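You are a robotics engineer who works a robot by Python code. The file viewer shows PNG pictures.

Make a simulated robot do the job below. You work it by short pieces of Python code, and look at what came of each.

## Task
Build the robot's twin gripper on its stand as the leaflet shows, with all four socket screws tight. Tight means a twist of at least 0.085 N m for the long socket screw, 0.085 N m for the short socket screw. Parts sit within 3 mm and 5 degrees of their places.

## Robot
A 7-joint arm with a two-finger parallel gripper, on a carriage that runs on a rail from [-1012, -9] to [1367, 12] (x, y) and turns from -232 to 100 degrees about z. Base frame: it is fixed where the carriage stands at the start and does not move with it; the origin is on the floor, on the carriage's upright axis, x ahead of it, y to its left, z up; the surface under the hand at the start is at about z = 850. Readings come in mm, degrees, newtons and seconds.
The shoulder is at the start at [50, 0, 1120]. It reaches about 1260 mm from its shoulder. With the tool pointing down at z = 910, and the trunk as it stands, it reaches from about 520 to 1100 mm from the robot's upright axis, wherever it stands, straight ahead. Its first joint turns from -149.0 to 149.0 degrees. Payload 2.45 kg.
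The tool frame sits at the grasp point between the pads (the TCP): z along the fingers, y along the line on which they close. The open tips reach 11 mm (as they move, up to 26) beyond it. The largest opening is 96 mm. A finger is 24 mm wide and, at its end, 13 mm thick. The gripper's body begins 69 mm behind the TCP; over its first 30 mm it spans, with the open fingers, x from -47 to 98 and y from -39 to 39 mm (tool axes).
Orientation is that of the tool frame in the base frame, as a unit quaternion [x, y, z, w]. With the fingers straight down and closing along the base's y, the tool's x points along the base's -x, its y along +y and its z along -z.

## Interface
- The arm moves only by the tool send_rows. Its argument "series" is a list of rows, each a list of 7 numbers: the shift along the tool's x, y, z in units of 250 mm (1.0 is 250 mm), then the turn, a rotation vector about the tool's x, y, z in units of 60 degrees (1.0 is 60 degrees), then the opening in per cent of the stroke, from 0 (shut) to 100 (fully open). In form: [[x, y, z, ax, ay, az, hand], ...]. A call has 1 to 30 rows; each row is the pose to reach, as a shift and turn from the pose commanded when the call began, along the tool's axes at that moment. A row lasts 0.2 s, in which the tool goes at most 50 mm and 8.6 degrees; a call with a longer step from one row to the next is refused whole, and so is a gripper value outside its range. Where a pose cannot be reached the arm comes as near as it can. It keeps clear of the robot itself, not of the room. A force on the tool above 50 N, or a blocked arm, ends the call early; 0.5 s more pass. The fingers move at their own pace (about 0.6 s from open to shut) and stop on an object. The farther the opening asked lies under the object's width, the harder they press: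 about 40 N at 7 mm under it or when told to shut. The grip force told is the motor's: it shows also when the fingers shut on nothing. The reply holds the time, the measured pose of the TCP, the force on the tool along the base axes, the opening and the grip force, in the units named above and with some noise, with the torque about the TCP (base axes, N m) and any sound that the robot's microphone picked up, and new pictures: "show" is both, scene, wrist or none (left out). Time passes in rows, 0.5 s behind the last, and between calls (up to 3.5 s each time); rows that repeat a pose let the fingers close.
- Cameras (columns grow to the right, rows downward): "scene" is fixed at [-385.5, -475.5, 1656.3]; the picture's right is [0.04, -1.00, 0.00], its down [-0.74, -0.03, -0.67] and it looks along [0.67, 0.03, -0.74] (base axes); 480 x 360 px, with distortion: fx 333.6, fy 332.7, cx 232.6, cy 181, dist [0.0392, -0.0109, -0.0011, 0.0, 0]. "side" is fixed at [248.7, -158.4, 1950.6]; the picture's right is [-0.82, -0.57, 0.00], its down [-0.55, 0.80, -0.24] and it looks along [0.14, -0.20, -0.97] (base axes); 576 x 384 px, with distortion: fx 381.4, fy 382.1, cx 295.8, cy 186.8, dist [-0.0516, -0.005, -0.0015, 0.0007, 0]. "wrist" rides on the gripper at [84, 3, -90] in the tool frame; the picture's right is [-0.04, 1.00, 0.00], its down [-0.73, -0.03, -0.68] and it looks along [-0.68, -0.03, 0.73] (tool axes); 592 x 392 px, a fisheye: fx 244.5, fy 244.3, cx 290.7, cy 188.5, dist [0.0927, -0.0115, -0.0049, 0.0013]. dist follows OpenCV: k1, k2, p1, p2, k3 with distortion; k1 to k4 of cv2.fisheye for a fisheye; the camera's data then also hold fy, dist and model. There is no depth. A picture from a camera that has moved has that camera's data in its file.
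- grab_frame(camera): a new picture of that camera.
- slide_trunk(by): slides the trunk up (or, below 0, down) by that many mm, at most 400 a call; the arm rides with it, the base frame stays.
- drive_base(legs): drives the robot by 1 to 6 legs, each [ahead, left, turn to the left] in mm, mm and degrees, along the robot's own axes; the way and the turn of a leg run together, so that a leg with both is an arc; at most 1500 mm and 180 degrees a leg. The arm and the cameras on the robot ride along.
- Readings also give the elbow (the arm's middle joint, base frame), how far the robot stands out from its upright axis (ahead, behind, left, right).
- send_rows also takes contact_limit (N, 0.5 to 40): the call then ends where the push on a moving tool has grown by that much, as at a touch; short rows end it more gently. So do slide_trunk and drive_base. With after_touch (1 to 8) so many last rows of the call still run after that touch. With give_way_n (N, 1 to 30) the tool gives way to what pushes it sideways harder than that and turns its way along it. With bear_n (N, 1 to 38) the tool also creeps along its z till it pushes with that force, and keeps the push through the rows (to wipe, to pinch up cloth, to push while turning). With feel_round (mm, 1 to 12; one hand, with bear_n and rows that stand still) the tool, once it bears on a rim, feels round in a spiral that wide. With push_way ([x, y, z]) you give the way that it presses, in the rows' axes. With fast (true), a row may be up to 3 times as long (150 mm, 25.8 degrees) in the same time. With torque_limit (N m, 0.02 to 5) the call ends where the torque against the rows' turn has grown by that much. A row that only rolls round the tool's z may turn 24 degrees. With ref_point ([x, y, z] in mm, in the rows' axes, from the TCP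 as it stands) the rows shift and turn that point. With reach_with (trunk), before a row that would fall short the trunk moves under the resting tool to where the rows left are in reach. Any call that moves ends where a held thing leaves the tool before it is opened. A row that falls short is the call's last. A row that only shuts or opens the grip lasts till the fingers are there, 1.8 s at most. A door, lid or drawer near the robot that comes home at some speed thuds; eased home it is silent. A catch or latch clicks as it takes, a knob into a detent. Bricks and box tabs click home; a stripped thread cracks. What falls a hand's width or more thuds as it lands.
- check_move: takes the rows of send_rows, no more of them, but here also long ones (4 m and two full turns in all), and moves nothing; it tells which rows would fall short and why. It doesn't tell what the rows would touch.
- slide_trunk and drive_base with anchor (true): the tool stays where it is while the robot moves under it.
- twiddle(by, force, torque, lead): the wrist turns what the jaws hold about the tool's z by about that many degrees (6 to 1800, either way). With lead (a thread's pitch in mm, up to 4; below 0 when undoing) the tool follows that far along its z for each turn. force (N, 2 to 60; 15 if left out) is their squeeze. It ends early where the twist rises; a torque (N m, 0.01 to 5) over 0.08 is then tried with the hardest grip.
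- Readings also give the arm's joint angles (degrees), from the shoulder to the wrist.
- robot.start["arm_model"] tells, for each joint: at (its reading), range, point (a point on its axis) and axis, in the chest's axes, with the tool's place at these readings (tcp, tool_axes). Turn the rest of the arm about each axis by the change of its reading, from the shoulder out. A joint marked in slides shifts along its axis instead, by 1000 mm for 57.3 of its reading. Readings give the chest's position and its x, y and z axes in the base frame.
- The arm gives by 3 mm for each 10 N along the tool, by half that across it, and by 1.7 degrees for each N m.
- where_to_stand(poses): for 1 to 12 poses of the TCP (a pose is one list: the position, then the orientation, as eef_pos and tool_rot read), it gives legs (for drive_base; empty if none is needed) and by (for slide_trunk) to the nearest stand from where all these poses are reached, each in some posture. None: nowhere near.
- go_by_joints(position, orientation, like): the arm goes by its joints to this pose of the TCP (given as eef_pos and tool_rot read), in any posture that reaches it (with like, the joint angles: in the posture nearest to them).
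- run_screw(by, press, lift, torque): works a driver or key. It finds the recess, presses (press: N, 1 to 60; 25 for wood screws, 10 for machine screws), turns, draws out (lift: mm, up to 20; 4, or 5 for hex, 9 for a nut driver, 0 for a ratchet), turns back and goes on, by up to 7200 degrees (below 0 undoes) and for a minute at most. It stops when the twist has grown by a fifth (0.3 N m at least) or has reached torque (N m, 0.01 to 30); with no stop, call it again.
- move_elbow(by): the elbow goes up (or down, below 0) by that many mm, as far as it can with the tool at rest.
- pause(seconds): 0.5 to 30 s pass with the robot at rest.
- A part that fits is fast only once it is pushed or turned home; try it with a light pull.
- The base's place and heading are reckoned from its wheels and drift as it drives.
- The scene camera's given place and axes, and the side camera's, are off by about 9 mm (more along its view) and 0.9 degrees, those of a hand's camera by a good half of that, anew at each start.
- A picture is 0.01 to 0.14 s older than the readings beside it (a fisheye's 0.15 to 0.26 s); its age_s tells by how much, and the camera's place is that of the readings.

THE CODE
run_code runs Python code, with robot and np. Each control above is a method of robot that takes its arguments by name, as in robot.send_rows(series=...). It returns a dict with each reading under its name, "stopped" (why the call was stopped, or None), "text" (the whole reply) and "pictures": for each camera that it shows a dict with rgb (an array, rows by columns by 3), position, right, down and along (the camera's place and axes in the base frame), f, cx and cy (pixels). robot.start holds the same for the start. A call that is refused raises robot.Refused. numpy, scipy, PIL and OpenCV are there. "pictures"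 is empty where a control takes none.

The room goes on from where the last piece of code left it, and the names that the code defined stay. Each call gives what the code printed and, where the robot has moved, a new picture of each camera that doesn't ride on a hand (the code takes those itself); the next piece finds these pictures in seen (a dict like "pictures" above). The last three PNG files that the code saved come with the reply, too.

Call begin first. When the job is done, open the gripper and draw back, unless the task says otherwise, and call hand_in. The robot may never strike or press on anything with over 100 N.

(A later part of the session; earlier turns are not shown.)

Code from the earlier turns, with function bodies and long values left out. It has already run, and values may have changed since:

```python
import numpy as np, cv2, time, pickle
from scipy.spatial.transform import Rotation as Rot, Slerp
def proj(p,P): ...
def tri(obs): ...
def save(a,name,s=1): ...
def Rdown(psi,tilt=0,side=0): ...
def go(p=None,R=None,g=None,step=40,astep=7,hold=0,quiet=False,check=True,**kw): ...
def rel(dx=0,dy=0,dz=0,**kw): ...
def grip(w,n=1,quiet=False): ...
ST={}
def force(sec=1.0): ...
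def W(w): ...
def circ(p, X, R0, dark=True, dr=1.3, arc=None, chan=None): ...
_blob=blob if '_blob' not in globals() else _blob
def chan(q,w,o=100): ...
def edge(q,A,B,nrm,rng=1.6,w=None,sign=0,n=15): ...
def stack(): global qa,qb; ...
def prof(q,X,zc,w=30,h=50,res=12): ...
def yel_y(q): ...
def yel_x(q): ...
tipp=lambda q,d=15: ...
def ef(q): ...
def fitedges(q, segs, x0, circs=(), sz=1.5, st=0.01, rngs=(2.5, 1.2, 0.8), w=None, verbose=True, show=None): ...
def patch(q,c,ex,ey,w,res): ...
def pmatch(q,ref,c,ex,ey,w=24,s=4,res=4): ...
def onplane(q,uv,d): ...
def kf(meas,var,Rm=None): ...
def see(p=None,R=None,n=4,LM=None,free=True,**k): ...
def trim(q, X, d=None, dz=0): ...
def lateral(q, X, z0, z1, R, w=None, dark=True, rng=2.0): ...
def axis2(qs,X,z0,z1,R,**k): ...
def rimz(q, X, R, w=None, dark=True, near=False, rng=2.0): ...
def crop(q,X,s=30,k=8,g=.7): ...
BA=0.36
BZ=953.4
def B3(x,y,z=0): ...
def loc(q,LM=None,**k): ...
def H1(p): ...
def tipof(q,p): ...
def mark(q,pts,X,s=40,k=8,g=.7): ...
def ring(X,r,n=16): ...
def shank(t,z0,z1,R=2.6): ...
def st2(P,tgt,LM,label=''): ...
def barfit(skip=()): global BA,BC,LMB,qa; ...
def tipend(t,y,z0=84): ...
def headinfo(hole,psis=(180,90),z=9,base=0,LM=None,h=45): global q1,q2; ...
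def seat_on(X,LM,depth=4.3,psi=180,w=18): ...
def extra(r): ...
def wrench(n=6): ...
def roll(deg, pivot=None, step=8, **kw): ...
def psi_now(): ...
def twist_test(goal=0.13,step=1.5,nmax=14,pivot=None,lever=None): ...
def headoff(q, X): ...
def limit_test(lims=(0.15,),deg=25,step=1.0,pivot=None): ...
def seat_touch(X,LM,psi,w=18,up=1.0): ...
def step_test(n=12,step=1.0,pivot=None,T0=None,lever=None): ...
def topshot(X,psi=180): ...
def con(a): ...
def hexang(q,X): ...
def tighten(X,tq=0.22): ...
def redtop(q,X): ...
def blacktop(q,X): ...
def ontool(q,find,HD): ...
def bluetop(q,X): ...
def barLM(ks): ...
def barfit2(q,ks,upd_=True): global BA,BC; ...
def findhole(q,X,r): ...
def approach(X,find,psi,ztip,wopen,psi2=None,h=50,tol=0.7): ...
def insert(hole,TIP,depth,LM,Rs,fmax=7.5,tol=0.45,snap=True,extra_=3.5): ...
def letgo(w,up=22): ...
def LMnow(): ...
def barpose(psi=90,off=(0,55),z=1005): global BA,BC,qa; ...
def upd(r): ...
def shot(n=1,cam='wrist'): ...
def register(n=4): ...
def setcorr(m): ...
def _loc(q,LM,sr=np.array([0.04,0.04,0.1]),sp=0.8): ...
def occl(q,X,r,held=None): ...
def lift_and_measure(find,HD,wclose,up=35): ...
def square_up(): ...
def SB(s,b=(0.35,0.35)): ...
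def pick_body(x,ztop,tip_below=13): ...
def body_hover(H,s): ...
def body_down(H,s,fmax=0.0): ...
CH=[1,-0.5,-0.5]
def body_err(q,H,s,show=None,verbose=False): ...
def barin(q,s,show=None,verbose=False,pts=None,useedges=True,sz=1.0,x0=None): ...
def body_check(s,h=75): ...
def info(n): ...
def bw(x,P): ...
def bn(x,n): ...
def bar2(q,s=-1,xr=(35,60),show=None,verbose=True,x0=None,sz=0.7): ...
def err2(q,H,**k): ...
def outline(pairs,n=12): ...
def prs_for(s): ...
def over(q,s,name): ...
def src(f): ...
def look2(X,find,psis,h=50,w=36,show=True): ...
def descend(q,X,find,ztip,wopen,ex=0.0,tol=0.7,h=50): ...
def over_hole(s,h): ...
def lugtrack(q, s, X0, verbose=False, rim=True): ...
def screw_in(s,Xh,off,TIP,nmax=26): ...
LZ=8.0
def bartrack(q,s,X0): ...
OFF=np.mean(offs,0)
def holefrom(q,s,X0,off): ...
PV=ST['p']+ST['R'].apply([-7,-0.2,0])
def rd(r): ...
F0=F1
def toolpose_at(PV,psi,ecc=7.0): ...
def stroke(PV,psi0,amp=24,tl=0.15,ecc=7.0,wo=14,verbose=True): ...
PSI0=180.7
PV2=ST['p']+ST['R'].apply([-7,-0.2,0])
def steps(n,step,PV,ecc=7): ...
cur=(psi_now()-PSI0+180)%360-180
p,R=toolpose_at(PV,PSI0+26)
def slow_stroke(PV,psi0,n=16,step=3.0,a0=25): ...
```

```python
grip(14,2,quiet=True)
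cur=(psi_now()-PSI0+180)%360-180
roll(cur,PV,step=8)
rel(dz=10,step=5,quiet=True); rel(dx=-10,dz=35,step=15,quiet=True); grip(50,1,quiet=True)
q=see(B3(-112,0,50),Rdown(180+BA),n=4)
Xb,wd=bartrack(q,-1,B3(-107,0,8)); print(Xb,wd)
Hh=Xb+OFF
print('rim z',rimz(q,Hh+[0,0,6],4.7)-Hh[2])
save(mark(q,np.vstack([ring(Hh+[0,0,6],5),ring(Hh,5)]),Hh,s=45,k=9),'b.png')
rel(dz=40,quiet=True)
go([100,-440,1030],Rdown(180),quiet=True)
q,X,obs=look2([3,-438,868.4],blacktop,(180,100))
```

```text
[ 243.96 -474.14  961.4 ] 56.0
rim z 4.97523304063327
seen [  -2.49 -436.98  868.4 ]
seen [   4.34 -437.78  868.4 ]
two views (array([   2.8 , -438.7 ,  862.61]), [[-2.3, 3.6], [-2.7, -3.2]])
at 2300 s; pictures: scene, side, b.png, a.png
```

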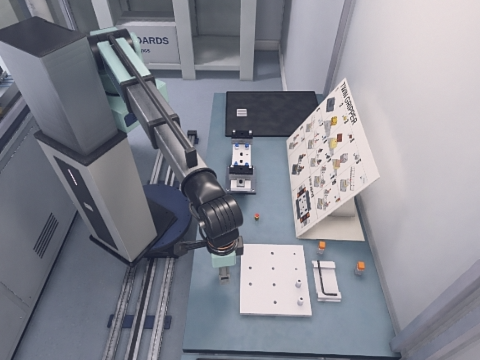

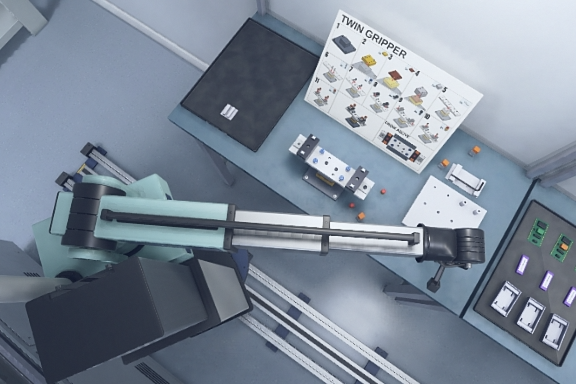

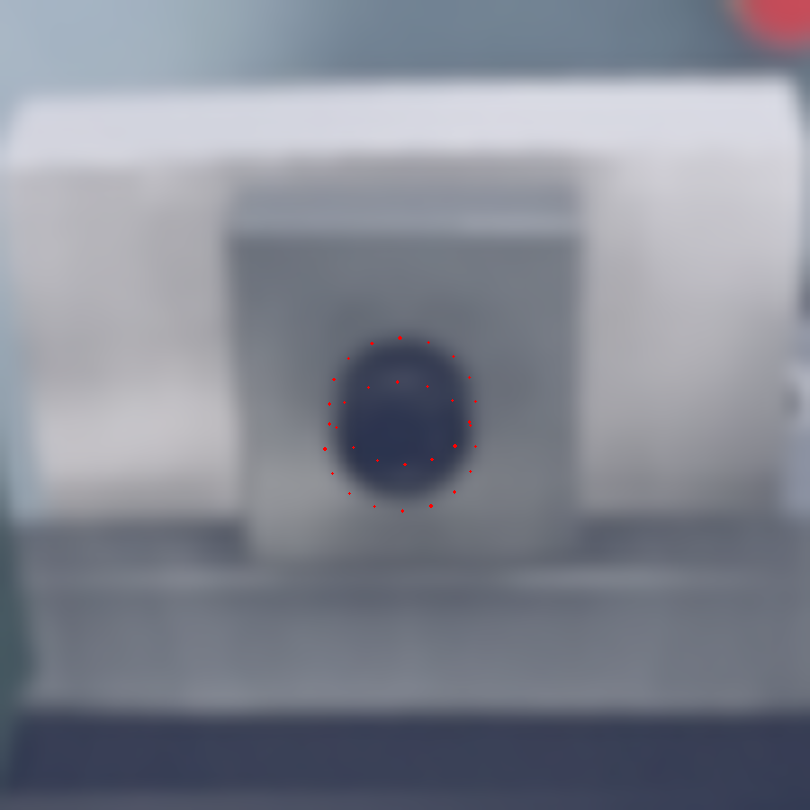

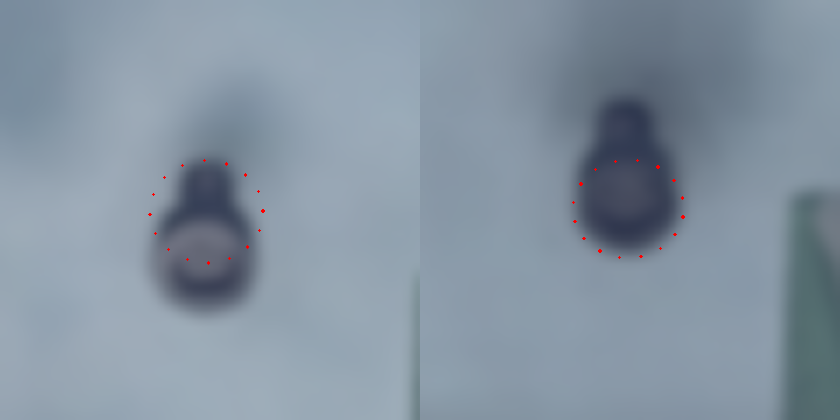

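```python
q,X,HD,hit=descend(q,np.array([4.34,-437.78,868.4]),blacktop,861.4,22,ex=-7)
```

```text
off [-0.97 -0.69 32.33]
hit False top in tool [-7.03 -0.53 18.23] [   4.26 -439.08  868.4 ]
at 2306 s; pictures: scene, side, a.png
```

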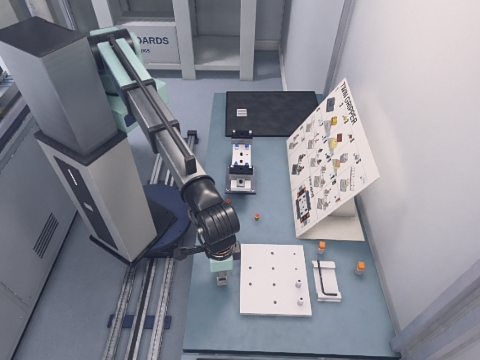

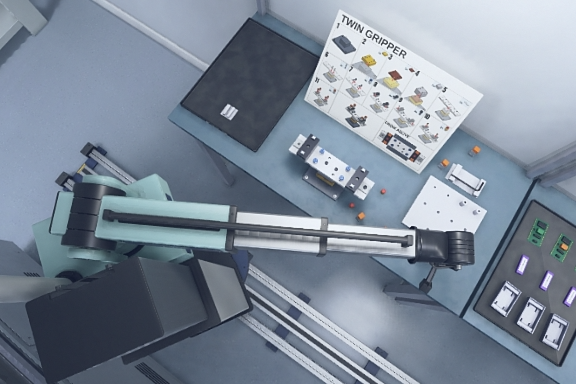

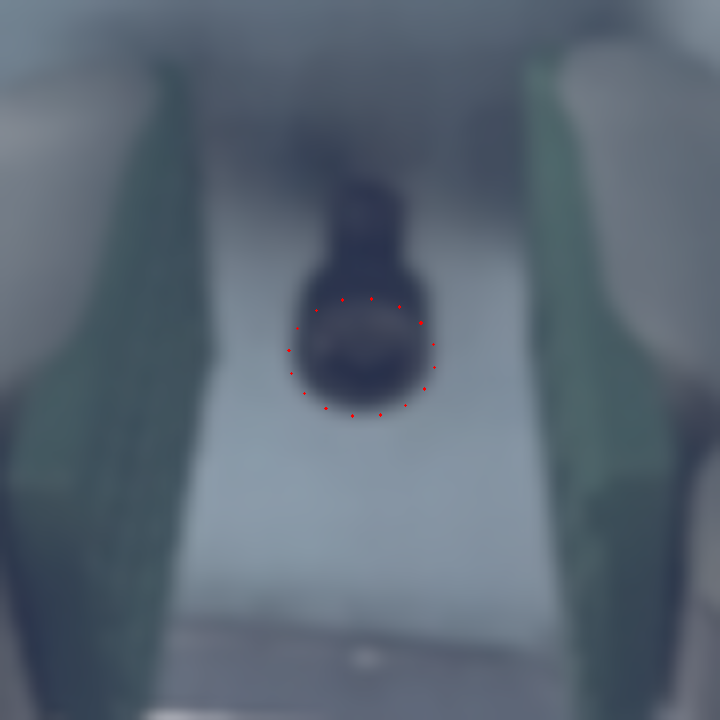

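```python
grip(14,2,quiet=True)
q,H=lift_and_measure(blacktop,HD,0)
Xs=tipof(q,H)
save(mark(q,np.vstack([ring(tipof(q,H),5),ring(tipof(q,H+[0,0,18]),3)]),Xs,s=45,k=8),'a.png')
```

```text
in hand [-12.24   0.85  18.23] w 9.9 39.9
  doubtful, using the reading before the grip
at 2312 s; pictures: scene, side, a.png
```

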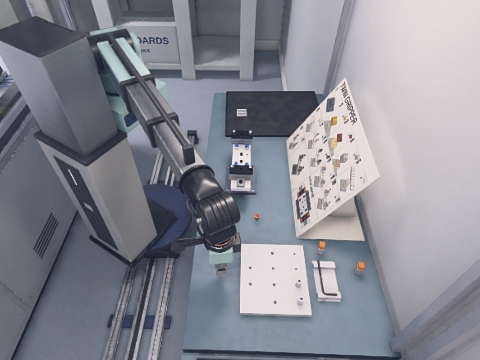

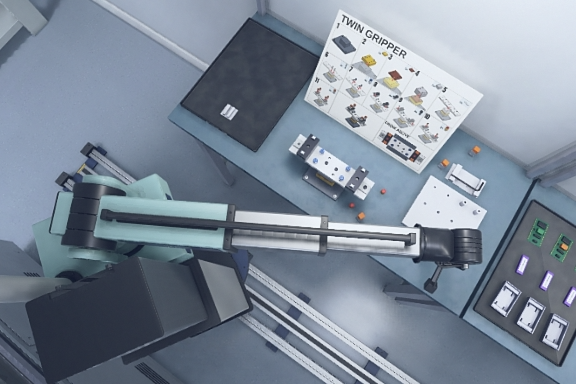

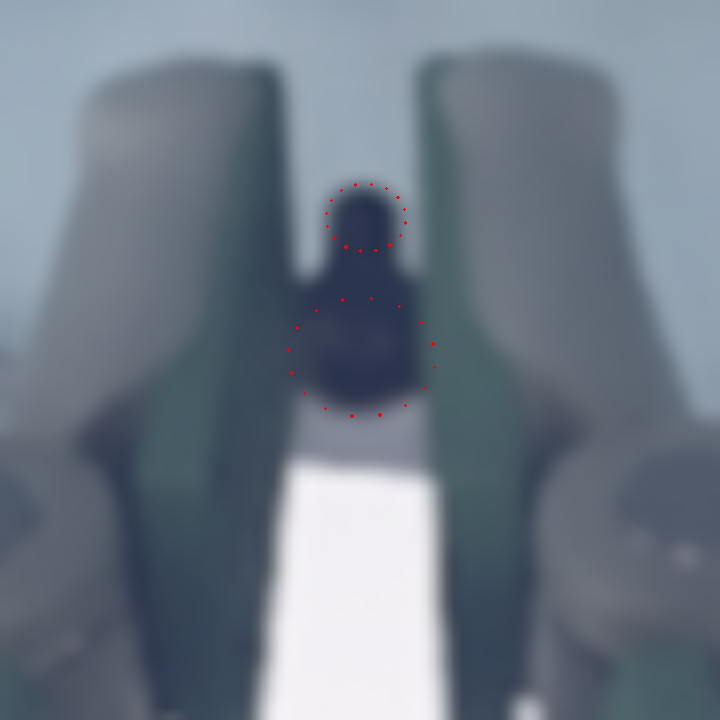

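```python
TIP=np.array([-7.1,-0.25,36.7])
go([ST['p'][0],ST['p'][1],1070],quiet=True)
p,R=over_hole(1,21)
go([p[0],p[1],1070],R,quiet=True)
hole=B3(107,0,LZ)
offs=[]
q=see(p,R,n=4); Xb,wd=bartrack(q,1,hole); print(Xb,wd)
for h in (21,17):
    q=see(ST['p']+Xb+[0,0,h]-tipof(q,TIP),R,n=5)
    Xb,wd=bartrack(q,1,Xb)
    Xl,ob,orim,ux=lugtrack(q,1,Xb,True); Xl=Xl+ux*orim
    print(Xb,wd,Xl,Xl-Xb); offs.append(Xl-Xb)
OFF1=np.mean(offs,0)
save(mark(q,np.vstack([ring(Xb+OFF1,3.2),ring(tipof(q,TIP),3)]),Xl,s=50,k=9),'a.png')
```

```text
[ 454.81 -473.06  961.4 ] 56.50000000000001
lug w 25.45 bar end 0.10 sd 0.31 rim 2.5
[ 454.16 -472.94  961.4 ] 56.25000000000001 [ 456.65 -471.94  961.4 ] [2.49 1.   0.  ]
lug w 24.75 bar end -0.10 sd 0.39 rim 2.5
[ 454.11 -472.89  961.4 ] 56.550000000000004 [ 456.6  -472.29  961.4 ] [2.49 0.6  0.  ]
at 2321 s; pictures: scene, side, a.png
```

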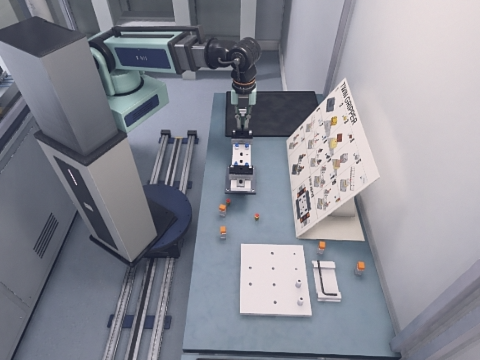

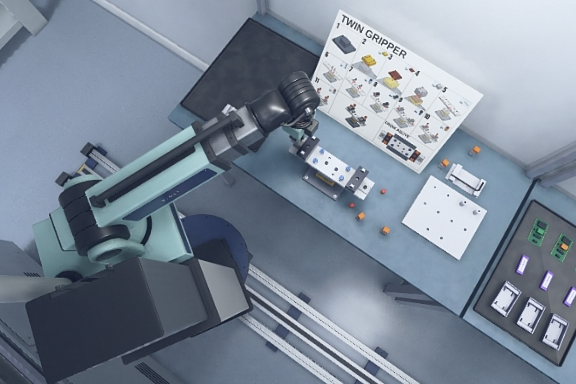

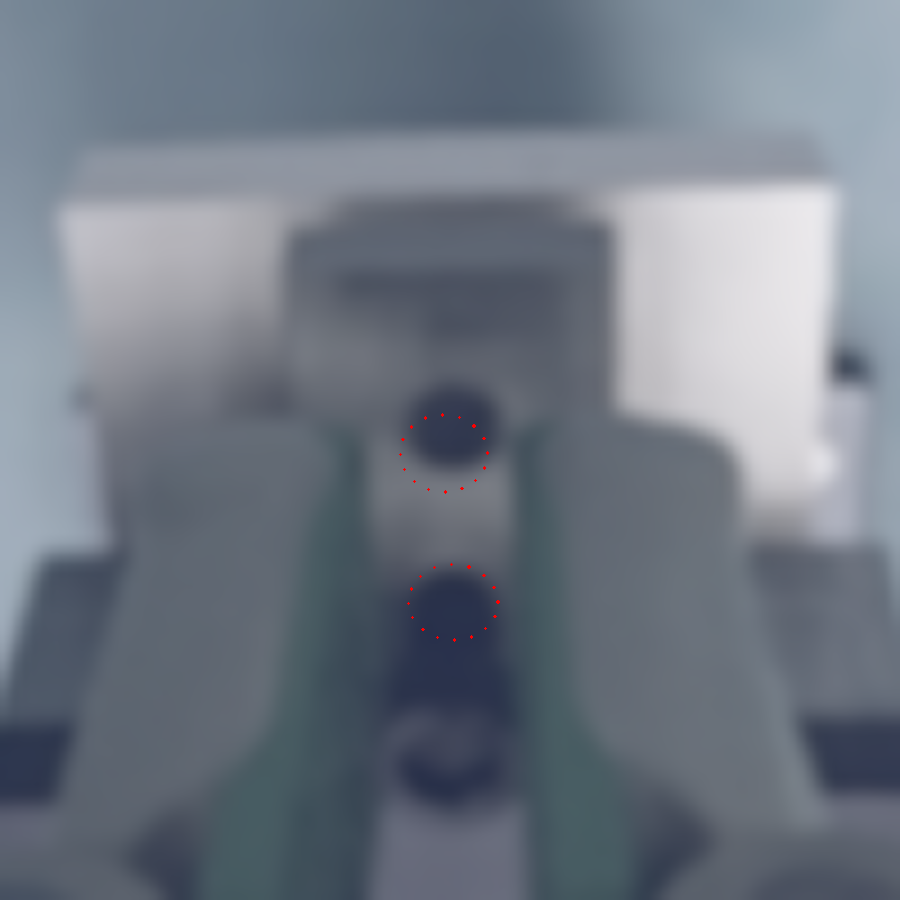

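```python
def bartrack_top(q,s,X0):
    ux=Rot.from_euler('z',BA,degrees=True).apply([s,0,0]); uy=Rot.from_euler('z',BA,degrees=True).apply([0,1,0]); Z=np.array([0,0,1.])
    X=np.array([X0[0],X0[1],BZ+LZ])
    for rng in (3,1.2):
        o=[edge(q,X+ux*9+uy*sy*28-Z*LZ,X+ux*13+uy*sy*28-Z*LZ,uy*sy,rng=rng,sign=-1,w=CH,n=7)[0] for sy in(1,-1)]
        ob=[edge(q,X+ux*15-Z*LZ+uy*sy*21,X+ux*15-Z*LZ+uy*sy*26,ux,rng=rng,sign=-1,n=6)[0] for sy in(1,-1)]
        X=X+uy*(o[0]-o[1])/2+ux*np.mean(ob)
    return X,56+o[0]+o[1]
offs=[]
Xb=np.array([459,-472.5,961.4])
for h in (21,17):
    q=see(ST['p']+Xb+[0,0,h]-tipof(q,TIP),R,n=5)
    Xb,wd=bartrack_top(q,1,Xb)
    Y,Rr,ee=circ(q,_blob(q,Xb,3.2,search=3)[0],3.2,dr=1.2)
    print(Xb,wd,Y,Rr,ee,Y-Xb); offs.append(Y-Xb)
OFF1=np.mean(offs,0)
save(mark(q,np.vstack([ring(Xb+OFF1,3.2),ring(tipof(q,TIP),3)]),Xb,s=50,k=9),'a.png')
```

```text
[ 458.52 -472.95  961.4 ] 56.5 [ 458.5  -473.07  961.4 ] 3.40266445318772 0.05270194614647106 [-0.02 -0.12  0.  ]
[ 459.39 -473.17  961.4 ] 56.35 [ 459.31 -473.24  961.4 ] 3.4306288255616537 0.07967372049560195 [-0.08 -0.07  0.  ]
at 2324 s; pictures: scene, side, a.png
```

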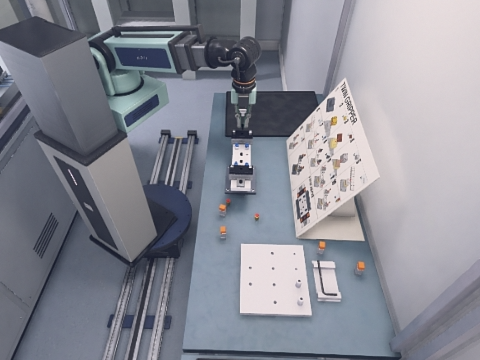

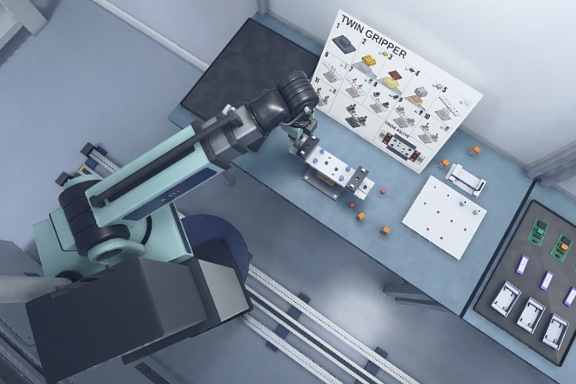

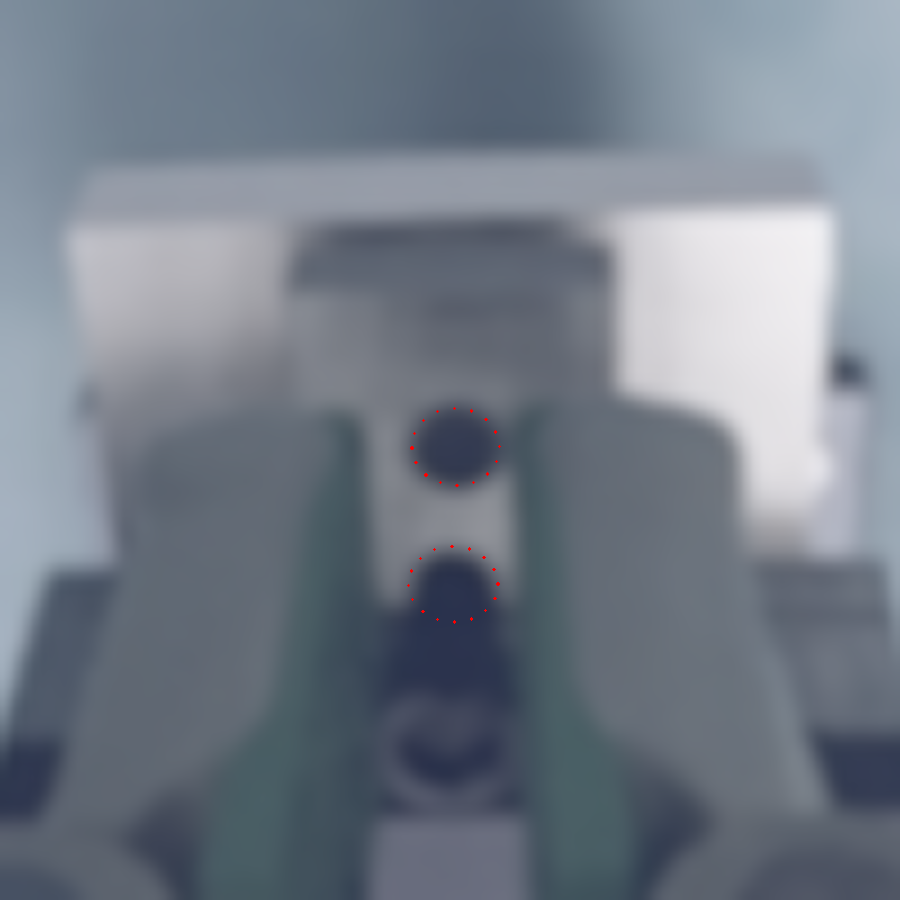

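```python
def holefrom(q,s,X0,off):
    X,wd=(bartrack_top if s>0 else bartrack)(q,s,np.array(X0)-off); return X+off
Xh1,F0,e=screw_in(1,Xb+OFF1,OFF1,TIP)
```

```text
err [-0.62  1.37 -3.05]
  err [-0.95  0.39 -2.85]
  err [ 0.5  -0.52 -3.08]
  err [ 0.48 -0.49 -3.08]
  err [-0.76  0.56 -2.44]
  err [-0.91 -0.55 -2.81]
  err [ 0.07  0.47 -2.92]
tip-hole [-0.99 -0.4   2.45] F [-0.11  0.23  0.36] cmd z 1000.0
tip-hole [-0.78 -0.55  1.64] F [-0.52  0.16  0.62] cmd z 999.1
tip-hole [0.28 0.61 0.8 ] F [-0.44  0.73  0.36] cmd z 998.2
tip-hole [-0.26  0.68 -1.36] F [-0.4   0.04  0.11] cmd z 997.3
tip-hole [ 0.12 -0.18 -0.72] F [-0.62  0.19  0.18] cmd z 996.4
tip-hole [ 0.14 -0.13 -0.72] F [-0.58 -0.01  0.61] cmd z 995.5
tip-hole [-0.05 -0.14 -2.13] F [-0.47  0.   -0.04] cmd z 994.6
tip-hole [-0.29 -0.14 -3.64] F [-0.5   0.37  0.44] cmd z 993.7
tip-hole [ 0.14 -0.03 -3.73] F [-0.34  0.31  0.22] cmd z 992.8
tip-hole [-0.32  0.86 -5.44] F [-0.24  0.02  0.18] cmd z 991.9
tip-hole [ 0.03 -0.07 -6.07] F [-0.57 -0.18 -0.01] cmd z 991.0
tip-hole [-0.13 -0.15 -8.15] F [-1.01 -0.1   0.33] cmd z 990.1
tip-hole [ 0.21 -0.06 -8.44] F [-0.41  0.06 -0.18] cmd z 989.2
tip-hole [ 0.25  0.93 -8.46] F [-0.22 -0.4   2.93] cmd z 988.3
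at 2358 s; pictures: scene, side, a.png
```

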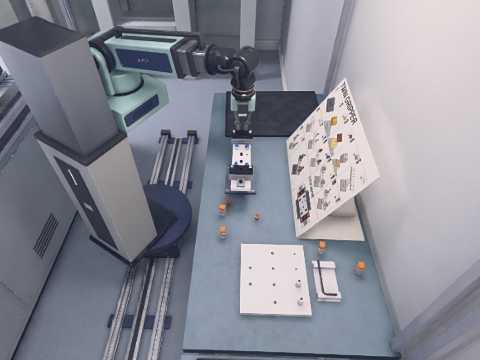

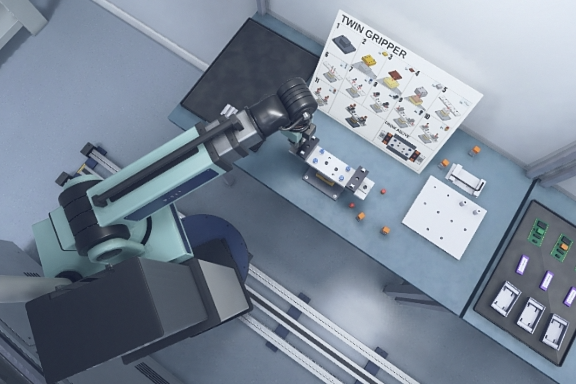

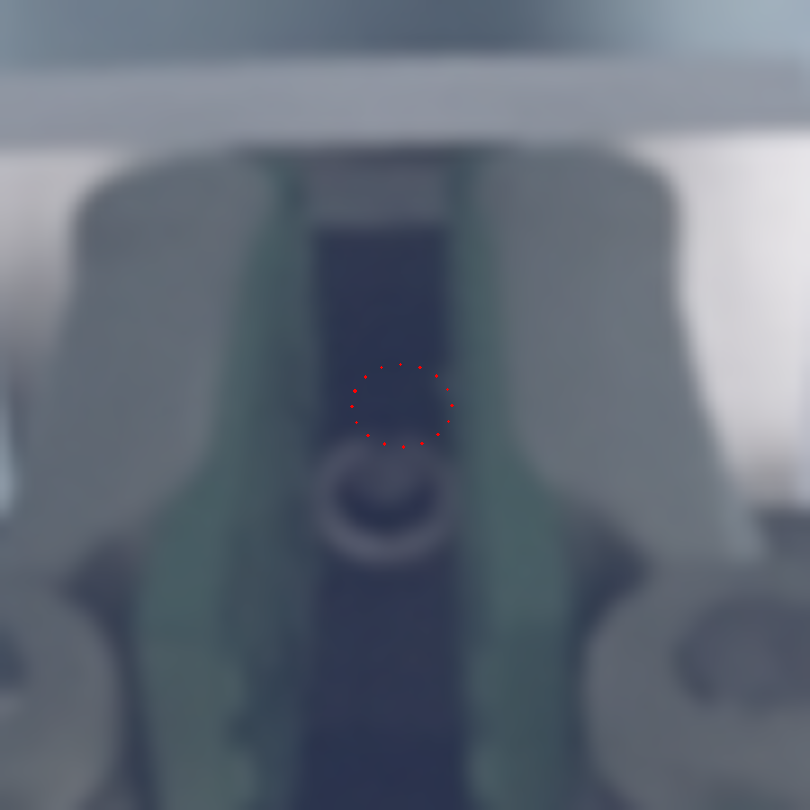

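```python
def rep(tag,s=1):
    global Xh1
    F=force(0.6)-F0; q=see(n=2,free=False); Xh1=holefrom(q,s,Xh1,OFF1); e=tipof(q,TIP)-Xh1
    print(tag,'tip-hole',e,'F',F,'cmd z %.1f'%ST['p'][2]); return e,F
rel(dz=0.9,dy=-0.5,quiet=True,hold=1); rep('up')
rel(dz=-0.9,quiet=True,hold=1); rep('down')
rel(dz=0.9,quiet=True,hold=1); rep('up')
rel(dz=0.9,quiet=True,hold=1); rep('up')
```

```text
up tip-hole [ 0.25  0.97 -8.46] F [-0.26 -0.18  2.81] cmd z 989.2
down tip-hole [ 0.38  0.39 -8.36] F [-0.35  0.89  2.8 ] cmd z 988.3
up tip-hole [ 0.42  0.4  -8.17] F [-0.81  0.06  0.91] cmd z 989.2
up tip-hole [-0.64  0.37 -8.46] F [-0.45 -0.18  0.24] cmd z 990.1
at 2365 s; pictures: scene, side
```

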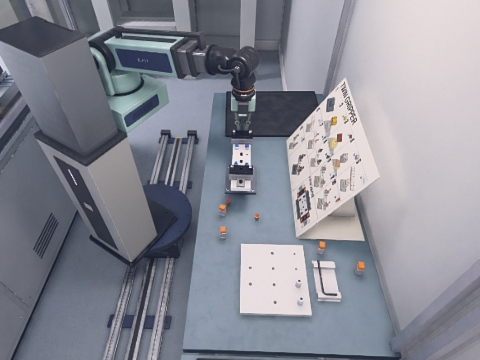

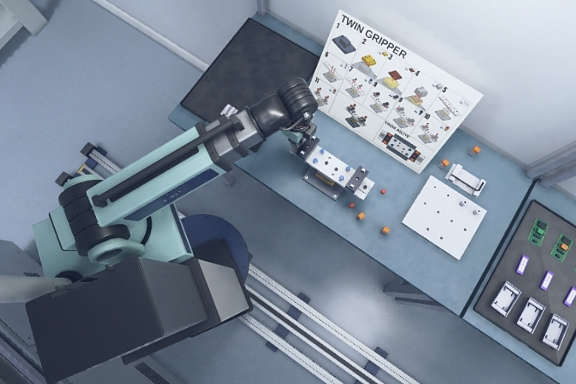

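```python
rel(dz=0.9,quiet=True,hold=1); rep('up')
rel(dz=0.9,quiet=True,hold=1); rep('up')
```

```text
up tip-hole [-0.91  0.37 -7.01] F [-0.23  0.06  0.36] cmd z 991.0
up tip-hole [-0.91  0.37 -7.01] F [-0.64  0.43  0.35] cmd z 991.9
at 2368 s; pictures: scene, side
```

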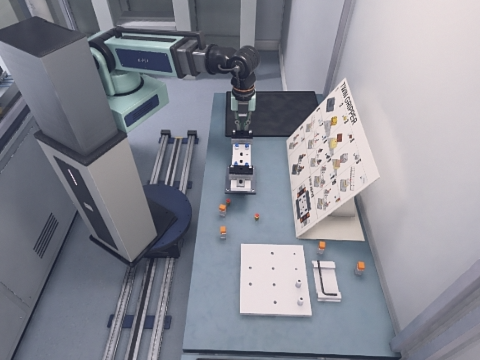

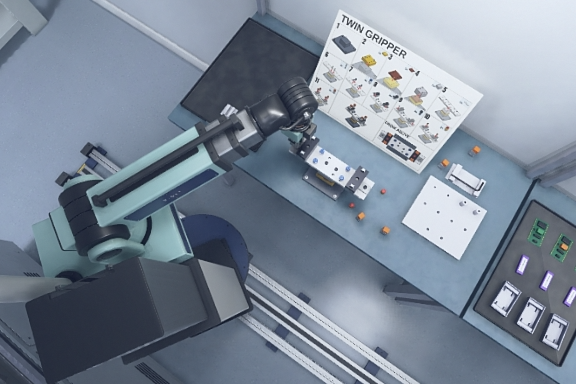

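```python
rel(dx=0.8,dy=-0.3,quiet=True,hold=1); e,F=rep('side')
for i in range(5):
    rel(dz=-0.8,quiet=True,hold=1); e,F=rep('down')
    if abs(F[2])>1.2: break
PV1=ST['p']+ST['R'].apply([-7,-0.2,0]); print(PV1,psi_now())
for i in range(4):
    r=roll(5,PV1,step=5); print(rd(r),force(0.5)-F0)
```

```text
side tip-hole [ 0.2   0.33 -6.82] F [-0.62  0.2   0.15] cmd z 991.9
down tip-hole [ 0.24  0.39 -7.65] F [-0.5  -0.09  0.22] cmd z 991.1
down tip-hole [ 0.12  0.41 -8.77] F [-0.48  0.09  0.75] cmd z 990.3
down tip-hole [ 0.12  0.38 -8.85] F [-0.57  0.02  3.25] cmd z 989.5
[ 459.96 -473.4   989.54] 0.5996805901383949
('psi -4.4', array([-0.8,  0.4,  0.6]), [0.0, 0.02, 0.01], 9.9, 989.6) [-0.28  0.32  0.45]
('psi -9.6', array([-0.9,  0. , -0.7]), [0.0, 0.0, 0.03], 9.9, 989.3) [-0.66  0.24  0.47]
('psi -14.6', array([-2.9,  0.8, -0.1]), [0.0, 0.06, -0.02], 9.9, 989.6) [-3.2   0.09  0.3 ]
('psi -19.6', array([-1.3, -0.4, -0.6]), [0.01, 0.03, -0.01], 9.9, 990.4) [-0.92  0.19  0.23]
at 2380 s; pictures: scene, side
```

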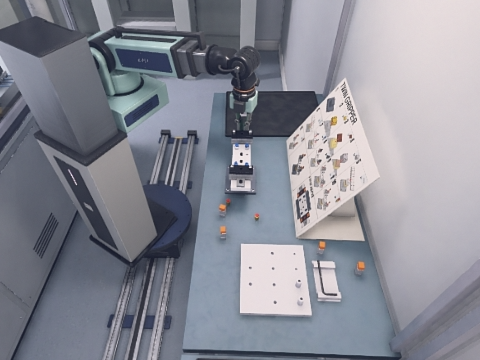

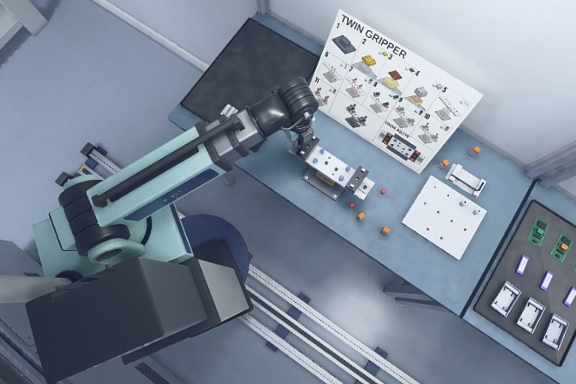

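```python
for i in range(3):
    rel(dz=0.8,quiet=True,hold=1); F=force(0.6)-F0; print(ST['p'][2],ST['mp'],F)
    if F[2]<-1.2: break
go([ST['p'][0],ST['p'][1],989.5],quiet=True,hold=1); print(force(0.6)-F0)
```

```text
990.3316337009948 [ 466.89 -475.13  990.6 ] [-3.25 -0.05 -0.51]
991.1316337009947 [ 466.19 -474.63  991.1 ] [-1.3  -0.01 -0.1 ]
991.9316337009947 [ 466.29 -474.63  991.1 ] [-3.2   0.16  0.21]
[-2.84 -0.05  1.21]
at 2384 s; pictures: scene, side
```

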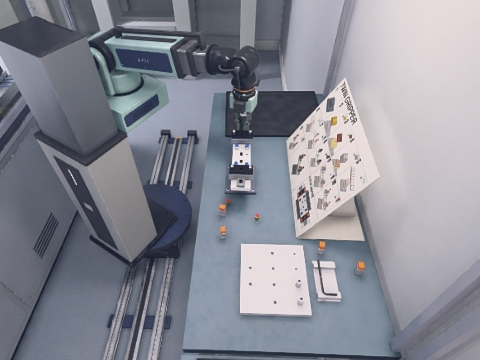

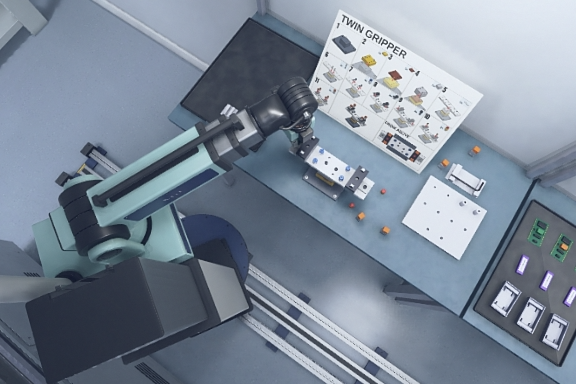

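```python
rel(dx=-0.8,quiet=True,hold=1); print(force(0.6)-F0)
PV1=PV1+[-0.8,0,0]
grip(14,2,quiet=True); F0=force(1.0); print(F0)
cur=(psi_now()-0.6+180)%360-180
roll(cur,PV1,step=8)
q=see(n=4); Xh1=holefrom(q,1,Xh1,OFF1); print(Xh1,tipof(q,TIP)-Xh1)
save(mark(q,np.vstack([ring(Xh1+[0,0,10],5)]),Xh1,s=45,k=9),'a.png')
```

```text
[-2.17  0.41  0.63]
[ 0.05 -0.06 -0.08]
[ 459.02 -473.69  961.4 ] [ 0.04  0.31 -8.8 ]
at 2389 s; pictures: scene, side, a.png
```

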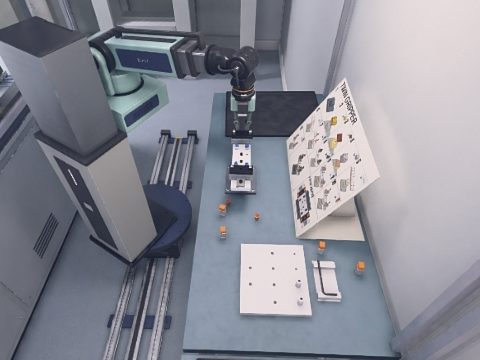

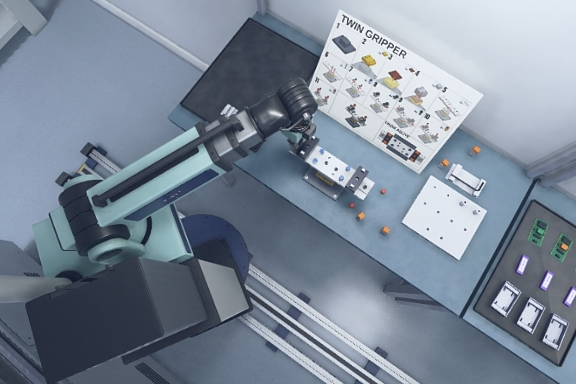

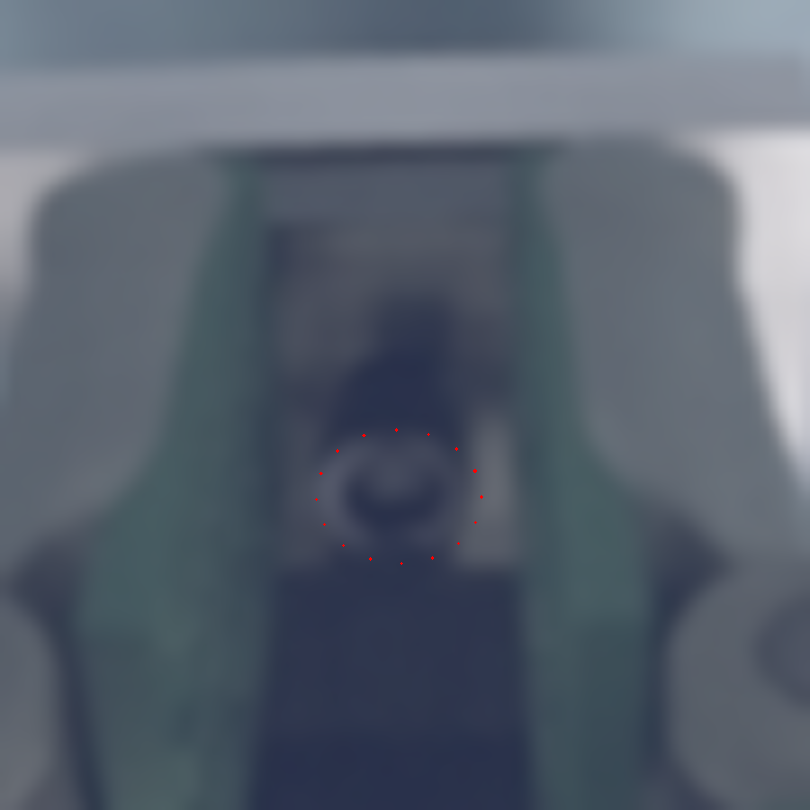

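```python
PV1=np.r_[PV1[:2],989.0]; PSI1=0.6
go([ST['p'][0],ST['p'][1],989.0],quiet=True,hold=1)
def look_head(PV,psi0,s,Xh,off):
    cur=(psi_now()-psi0+180)%360-180
    roll(cur,PV,step=8)
    q=see(n=4); X=holefrom(q,s,Xh,off); print(X,tipof(q,TIP)-X)
    save(np.hstack([np.array(mark(q,ring(X+[0,0,h],5),X,s=30,k=8,g=0.5)) for h in (6,8,10)]),'a.png')
    return X
for k in range(8):
    st,tz,tu=stroke(PV1,PSI1)
    if st or tz>0.1: break
    grip(14,1,quiet=True)
Xh1=look_head(PV1,PSI1,1,Xh1,OFF1)
```

```text
w 9.6->9.6 turned 48 Tz -0.03 F [ 1.2 -0.2 -0.3] None
w 9.8->9.8 turned 48 Tz -0.02 F [ 2.1 -1.5  3.6] None
w 10.2->10.2 turned 48 Tz 0.01 F [ 0.2  0.2 -0.6] None
w 9.7->9.7 turned 48 Tz 0.02 F [ 2.8 -0.  -0.5] None
w 9.8->9.8 turned 48 Tz 0.02 F [ 0.5  1.1 -0.3] None
w 9.4->9.4 turned 48 Tz 0.02 F [-1.2 -0.2  0.4] None
w 9.7->9.7 turned 48 Tz 0.01 F [1.3 0.7 5.7] None
w 10.1->10.1 turned 48 Tz 0.03 F [-1.2 -0.4  0.9] None
[ 460.12 -473.61  961.4 ] [-1.13  0.97 -8.69]
at 2439 s; pictures: scene, side, a.png
```

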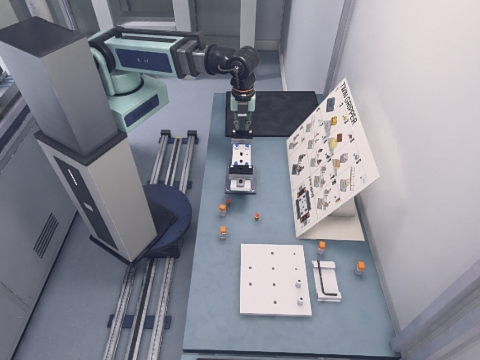

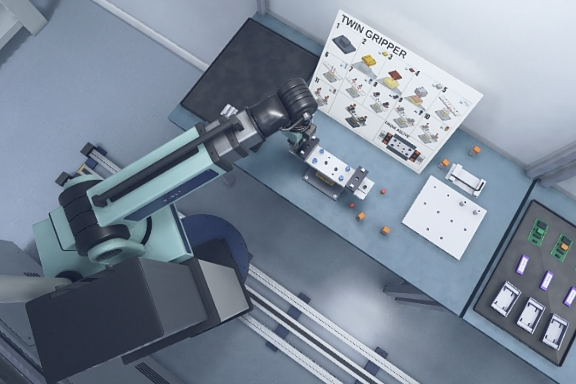

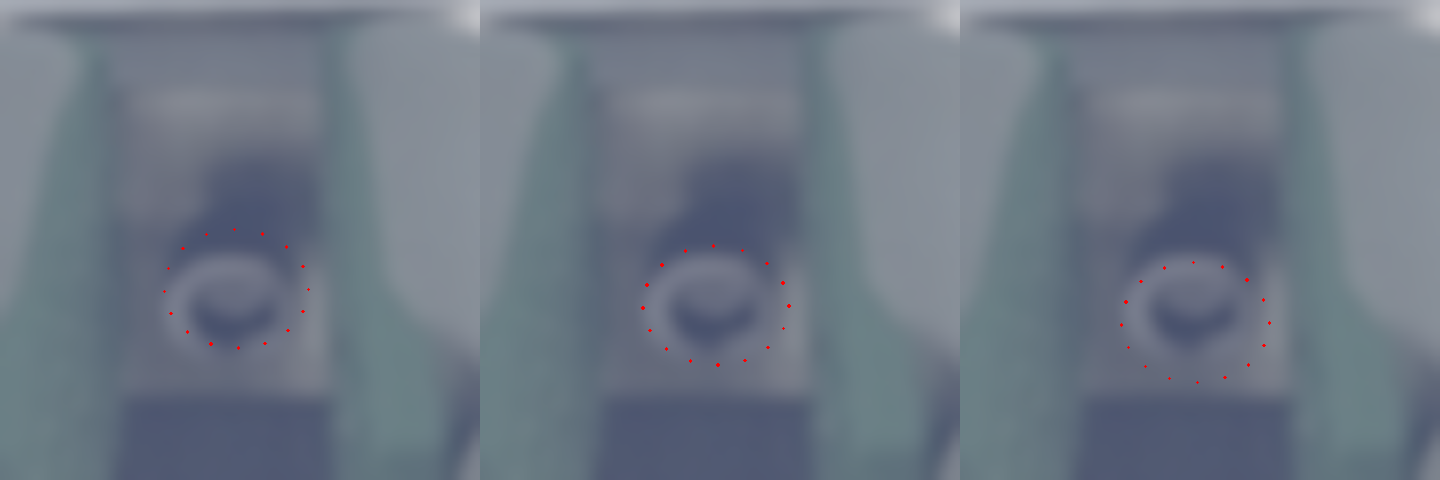

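```python
for k in range(26):
    st,tz,tu=stroke(PV1,PSI1)
    if st or tz>0.1: break
    grip(14,1,quiet=True)
print(k,psi_now())
```

```text
w 9.5->9.5 turned 48 Tz -0.00 F [-0.6 -1.4  2.7] None
w 10.0->10.0 turned 48 Tz 0.01 F [-0.   1.3 -0. ] None
w 9.6->9.6 turned 48 Tz 0.03 F [-1.  -0.5 -0. ] None
w 9.5->9.5 turned 48 Tz 0.01 F [-2.2  1.4  0.1] None
w 10.0->10.0 turned 48 Tz -0.02 F [ 1.4 -1.  -0. ] None
w 9.8->9.8 turned 48 Tz 0.01 F [ 3.6 -1.3  2.6] None
w 10.2->10.2 turned 48 Tz -0.01 F [1.4 1.2 0.3] None
w 9.7->9.7 turned 48 Tz -0.08 F [-1.8  0.1 -0.8] None
w 9.5->9.5 turned 48 Tz -0.01 F [ 2.2 -0.7  0.4] None
w 9.8->9.8 turned 48 Tz -0.02 F [2.8 0.5 0.5] None
w 9.7->9.7 turned 48 Tz 0.02 F [-0.2  0.3 -0.1] None
w 8.8->8.8 turned 48 Tz 0.04 F [ 3.4 -1.5  3.3] None
w 8.8->8.8 turned 48 Tz 0.00 F [ 2.7 -1.1 -0.4] None
w 9.5->9.5 turned 48 Tz -0.01 F [1.6 0.4 3.3] None
w 9.9->9.9 turned 48 Tz 0.03 F [ 3.2 -0.3 -0.4] None
w 9.9->9.9 turned 48 Tz 0.02 F [ 1.6 -0.6 -0.4] None
w 8.8->8.8 turned 48 Tz 0.01 F [ 4. -1.  3.] None
w 8.7->8.7 turned 48 Tz -0.01 F [2.4 0.6 4.5] None
w 9.5->9.5 turned 48 Tz 0.03 F [-1.4  1.5  0.3] None
w 9.8->9.8 turned 48 Tz 0.04 F [-1.  -1.2 -0.2] None
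w 10.2->10.2 turned 48 Tz 0.00 F [-0.8 -0.7  1.3] None
w 9.0->9.1 turned 48 Tz 0.02 F [-0.2  0.9  0.2] None
w 9.1->9.1 turned 48 Tz 0.14 F [ 2.7 -2.1 -0.5] None
22 -23.03944010343853
at 2578 s; pictures: scene, side
```

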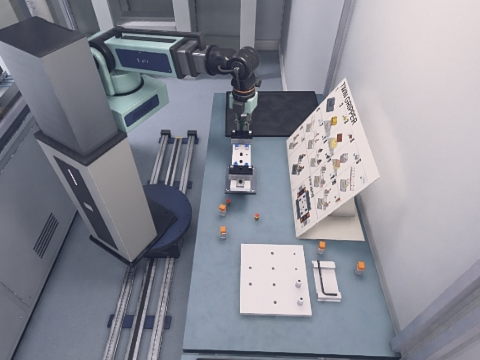

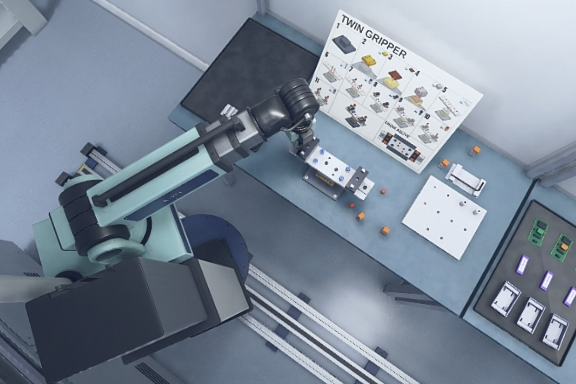

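```python
for k in range(3): t=slow_stroke(PV1,PSI1)
```

```text
Tz [ 0.05  0.14  0.1   0.12  0.11  0.1   0.14  0.11  0.1   0.07  0.06  0.05  0.03  0.02  0.   -0.03] 
 w [9.9, 9.9, 9.9, 9.9, 9.9, 9.9, 9.9, 9.9, 9.9, 9.9, 9.9, 9.9, 9.5, 9.5, 9.5, 9.5, 9.1] F [ 0.89 -0.85  0.55]
Tz [0.11 0.13 0.12 0.08 0.12 0.16 0.15 0.17 0.13 0.17 0.19 0.16 0.17 0.21 0.19 0.2 ] 
 w [8.8, 8.8, 8.8, 8.8, 8.8, 8.8, 8.8, 8.8, 8.8, 8.8, 8.8, 8.8, 8.8, 8.8, 8.8, 8.8, 9.3] F [-0.04 -1.36  0.02]
Tz [ 0.13  0.14  0.09  0.11  0.14  0.13  0.1   0.08  0.04  0.02 -0.01 -0.04 -0.02 -0.02  0.02  0.11] 
 w [9.4, 9.4, 9.4, 9.9, 9.9, 9.9, 9.9, 9.9, 9.9, 9.6, 9.6, 9.6, 9.3, 9.3, 8.8, 8.8, 8.4] F [ 0.51 -0.68  0.12]
at 2623 s; pictures: scene, side
```

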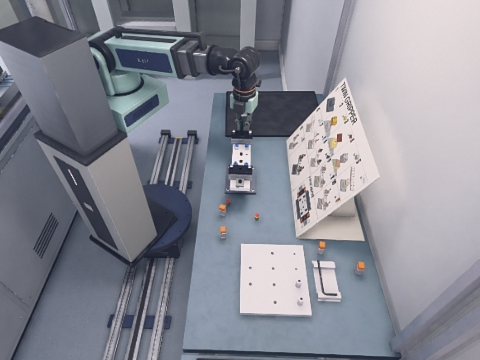

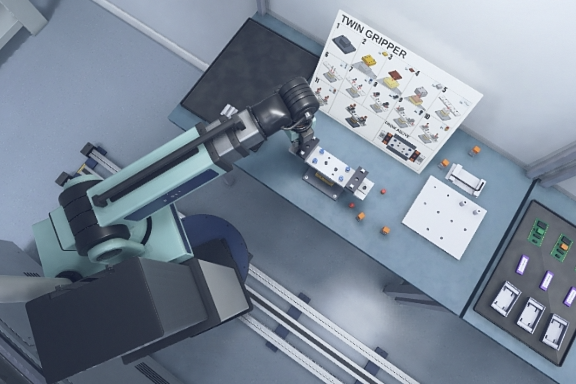

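```python
o=steps(4,1.2,PV1)
grip(13,1,quiet=True)
Xh1=look_head(PV1,PSI1,1,Xh1,OFF1)
rel(dz=10,step=5,quiet=True); rel(dx=10,dz=35,step=15,quiet=True); grip(50,1,quiet=True)
q=see(B3(112,0,50),Rdown(BA),n=4)
Xb,wd=bartrack_top(q,1,Xh1); print(Xb,wd)
Hh=Xb+OFF1
print('rim z',rimz(q,Hh+[0,0,6],4.7)-Hh[2])
save(mark(q,np.vstack([ring(Hh+[0,0,6],5),ring(Hh,5)]),Hh,s=45,k=9),'b.png')
```

```text
psi -23.3 Tz 0.10 w 8.8 [-0.2 -0.6 -0. ]
psi -24.6 Tz 0.16 w 8.8 [-1.  -0.1  0.5]
psi -25.5 Tz 0.16 w 8.8 [-0.2 -0.1  0.6]
psi -26.8 Tz 0.15 w 8.8 [-0.6 -0.7 -0.7]
[ 459.85 -473.93  961.4 ] [-1.04  0.46 -8.78]
[ 460.06 -473.23  961.4 ] 56.2
rim z 5.057059120565668
at 2632 s; pictures: scene, side, a.png, b.png
```

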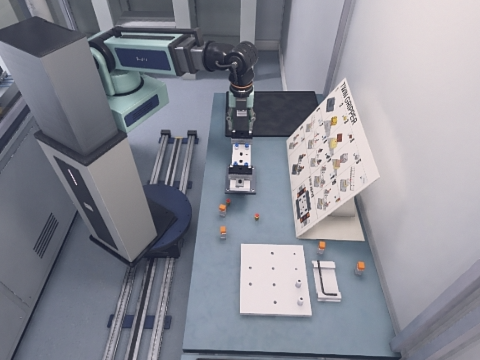

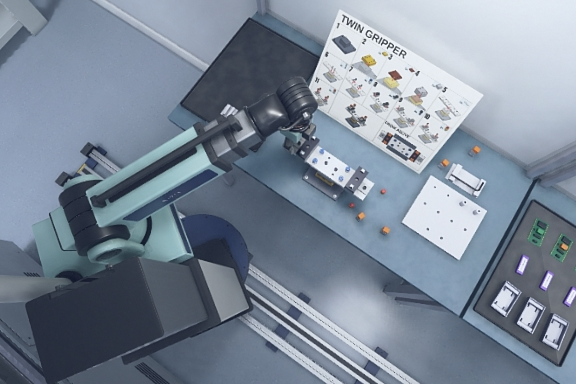

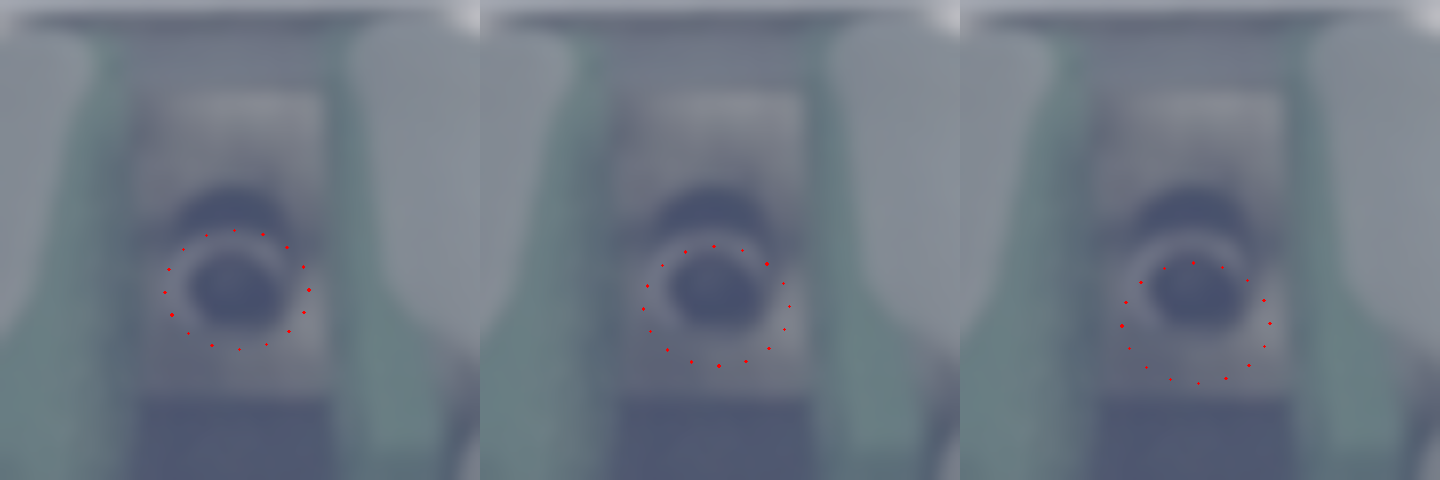

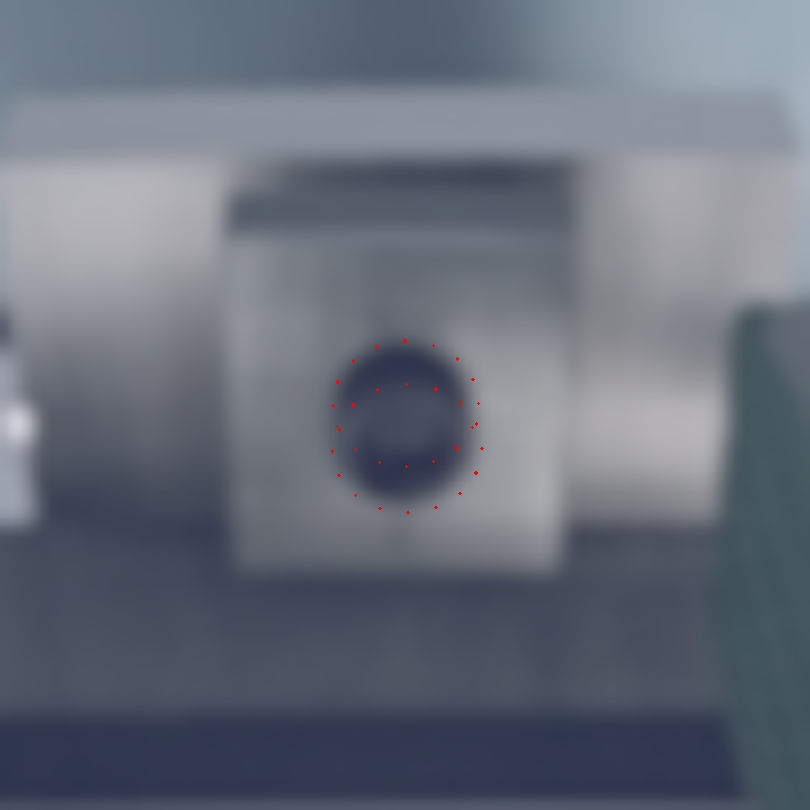

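```python
def tophole(q,X):
    Y=_blob(q,X,3.8,search=4)[0]
    Y2,Rr,ee=circ(q,Y,4.0,dr=1.3)
    return Y2,Rr,ee
obs=[];ims=[]
X=B3(78,0,33.5)
for ps in (0,90,160):
    q=see([X[0],X[1],X[2]+45],Rdown(ps),n=4)
    Y,Rr,ee=tophole(q,X); print(ps,Y,Rr,ee); obs.append((q,proj(q,Y)[0]))
    ims.append(np.array(mark(q,ring(Y,Rr),Y,s=70,k=4)))
print(tri(obs)); save(np.hstack(ims),'a.png'); obs1=obs
```

```text
0 [ 430.99 -474.56  986.9 ] 1.8952960554879765 0.12751275632218018
90 [ 432.22 -467.56  986.9 ] 4.531844652834871 0.6381463758697643
160 [ 434.17 -473.45  986.9 ] 4.183280290384316 0.7580865765364808
(array([ 432.36, -472.26,  986.12]), [[-3.8, -2.4], [0.4, 6.2], [0.7, -3.6]])
at 2642 s; pictures: scene, side, a.png
```

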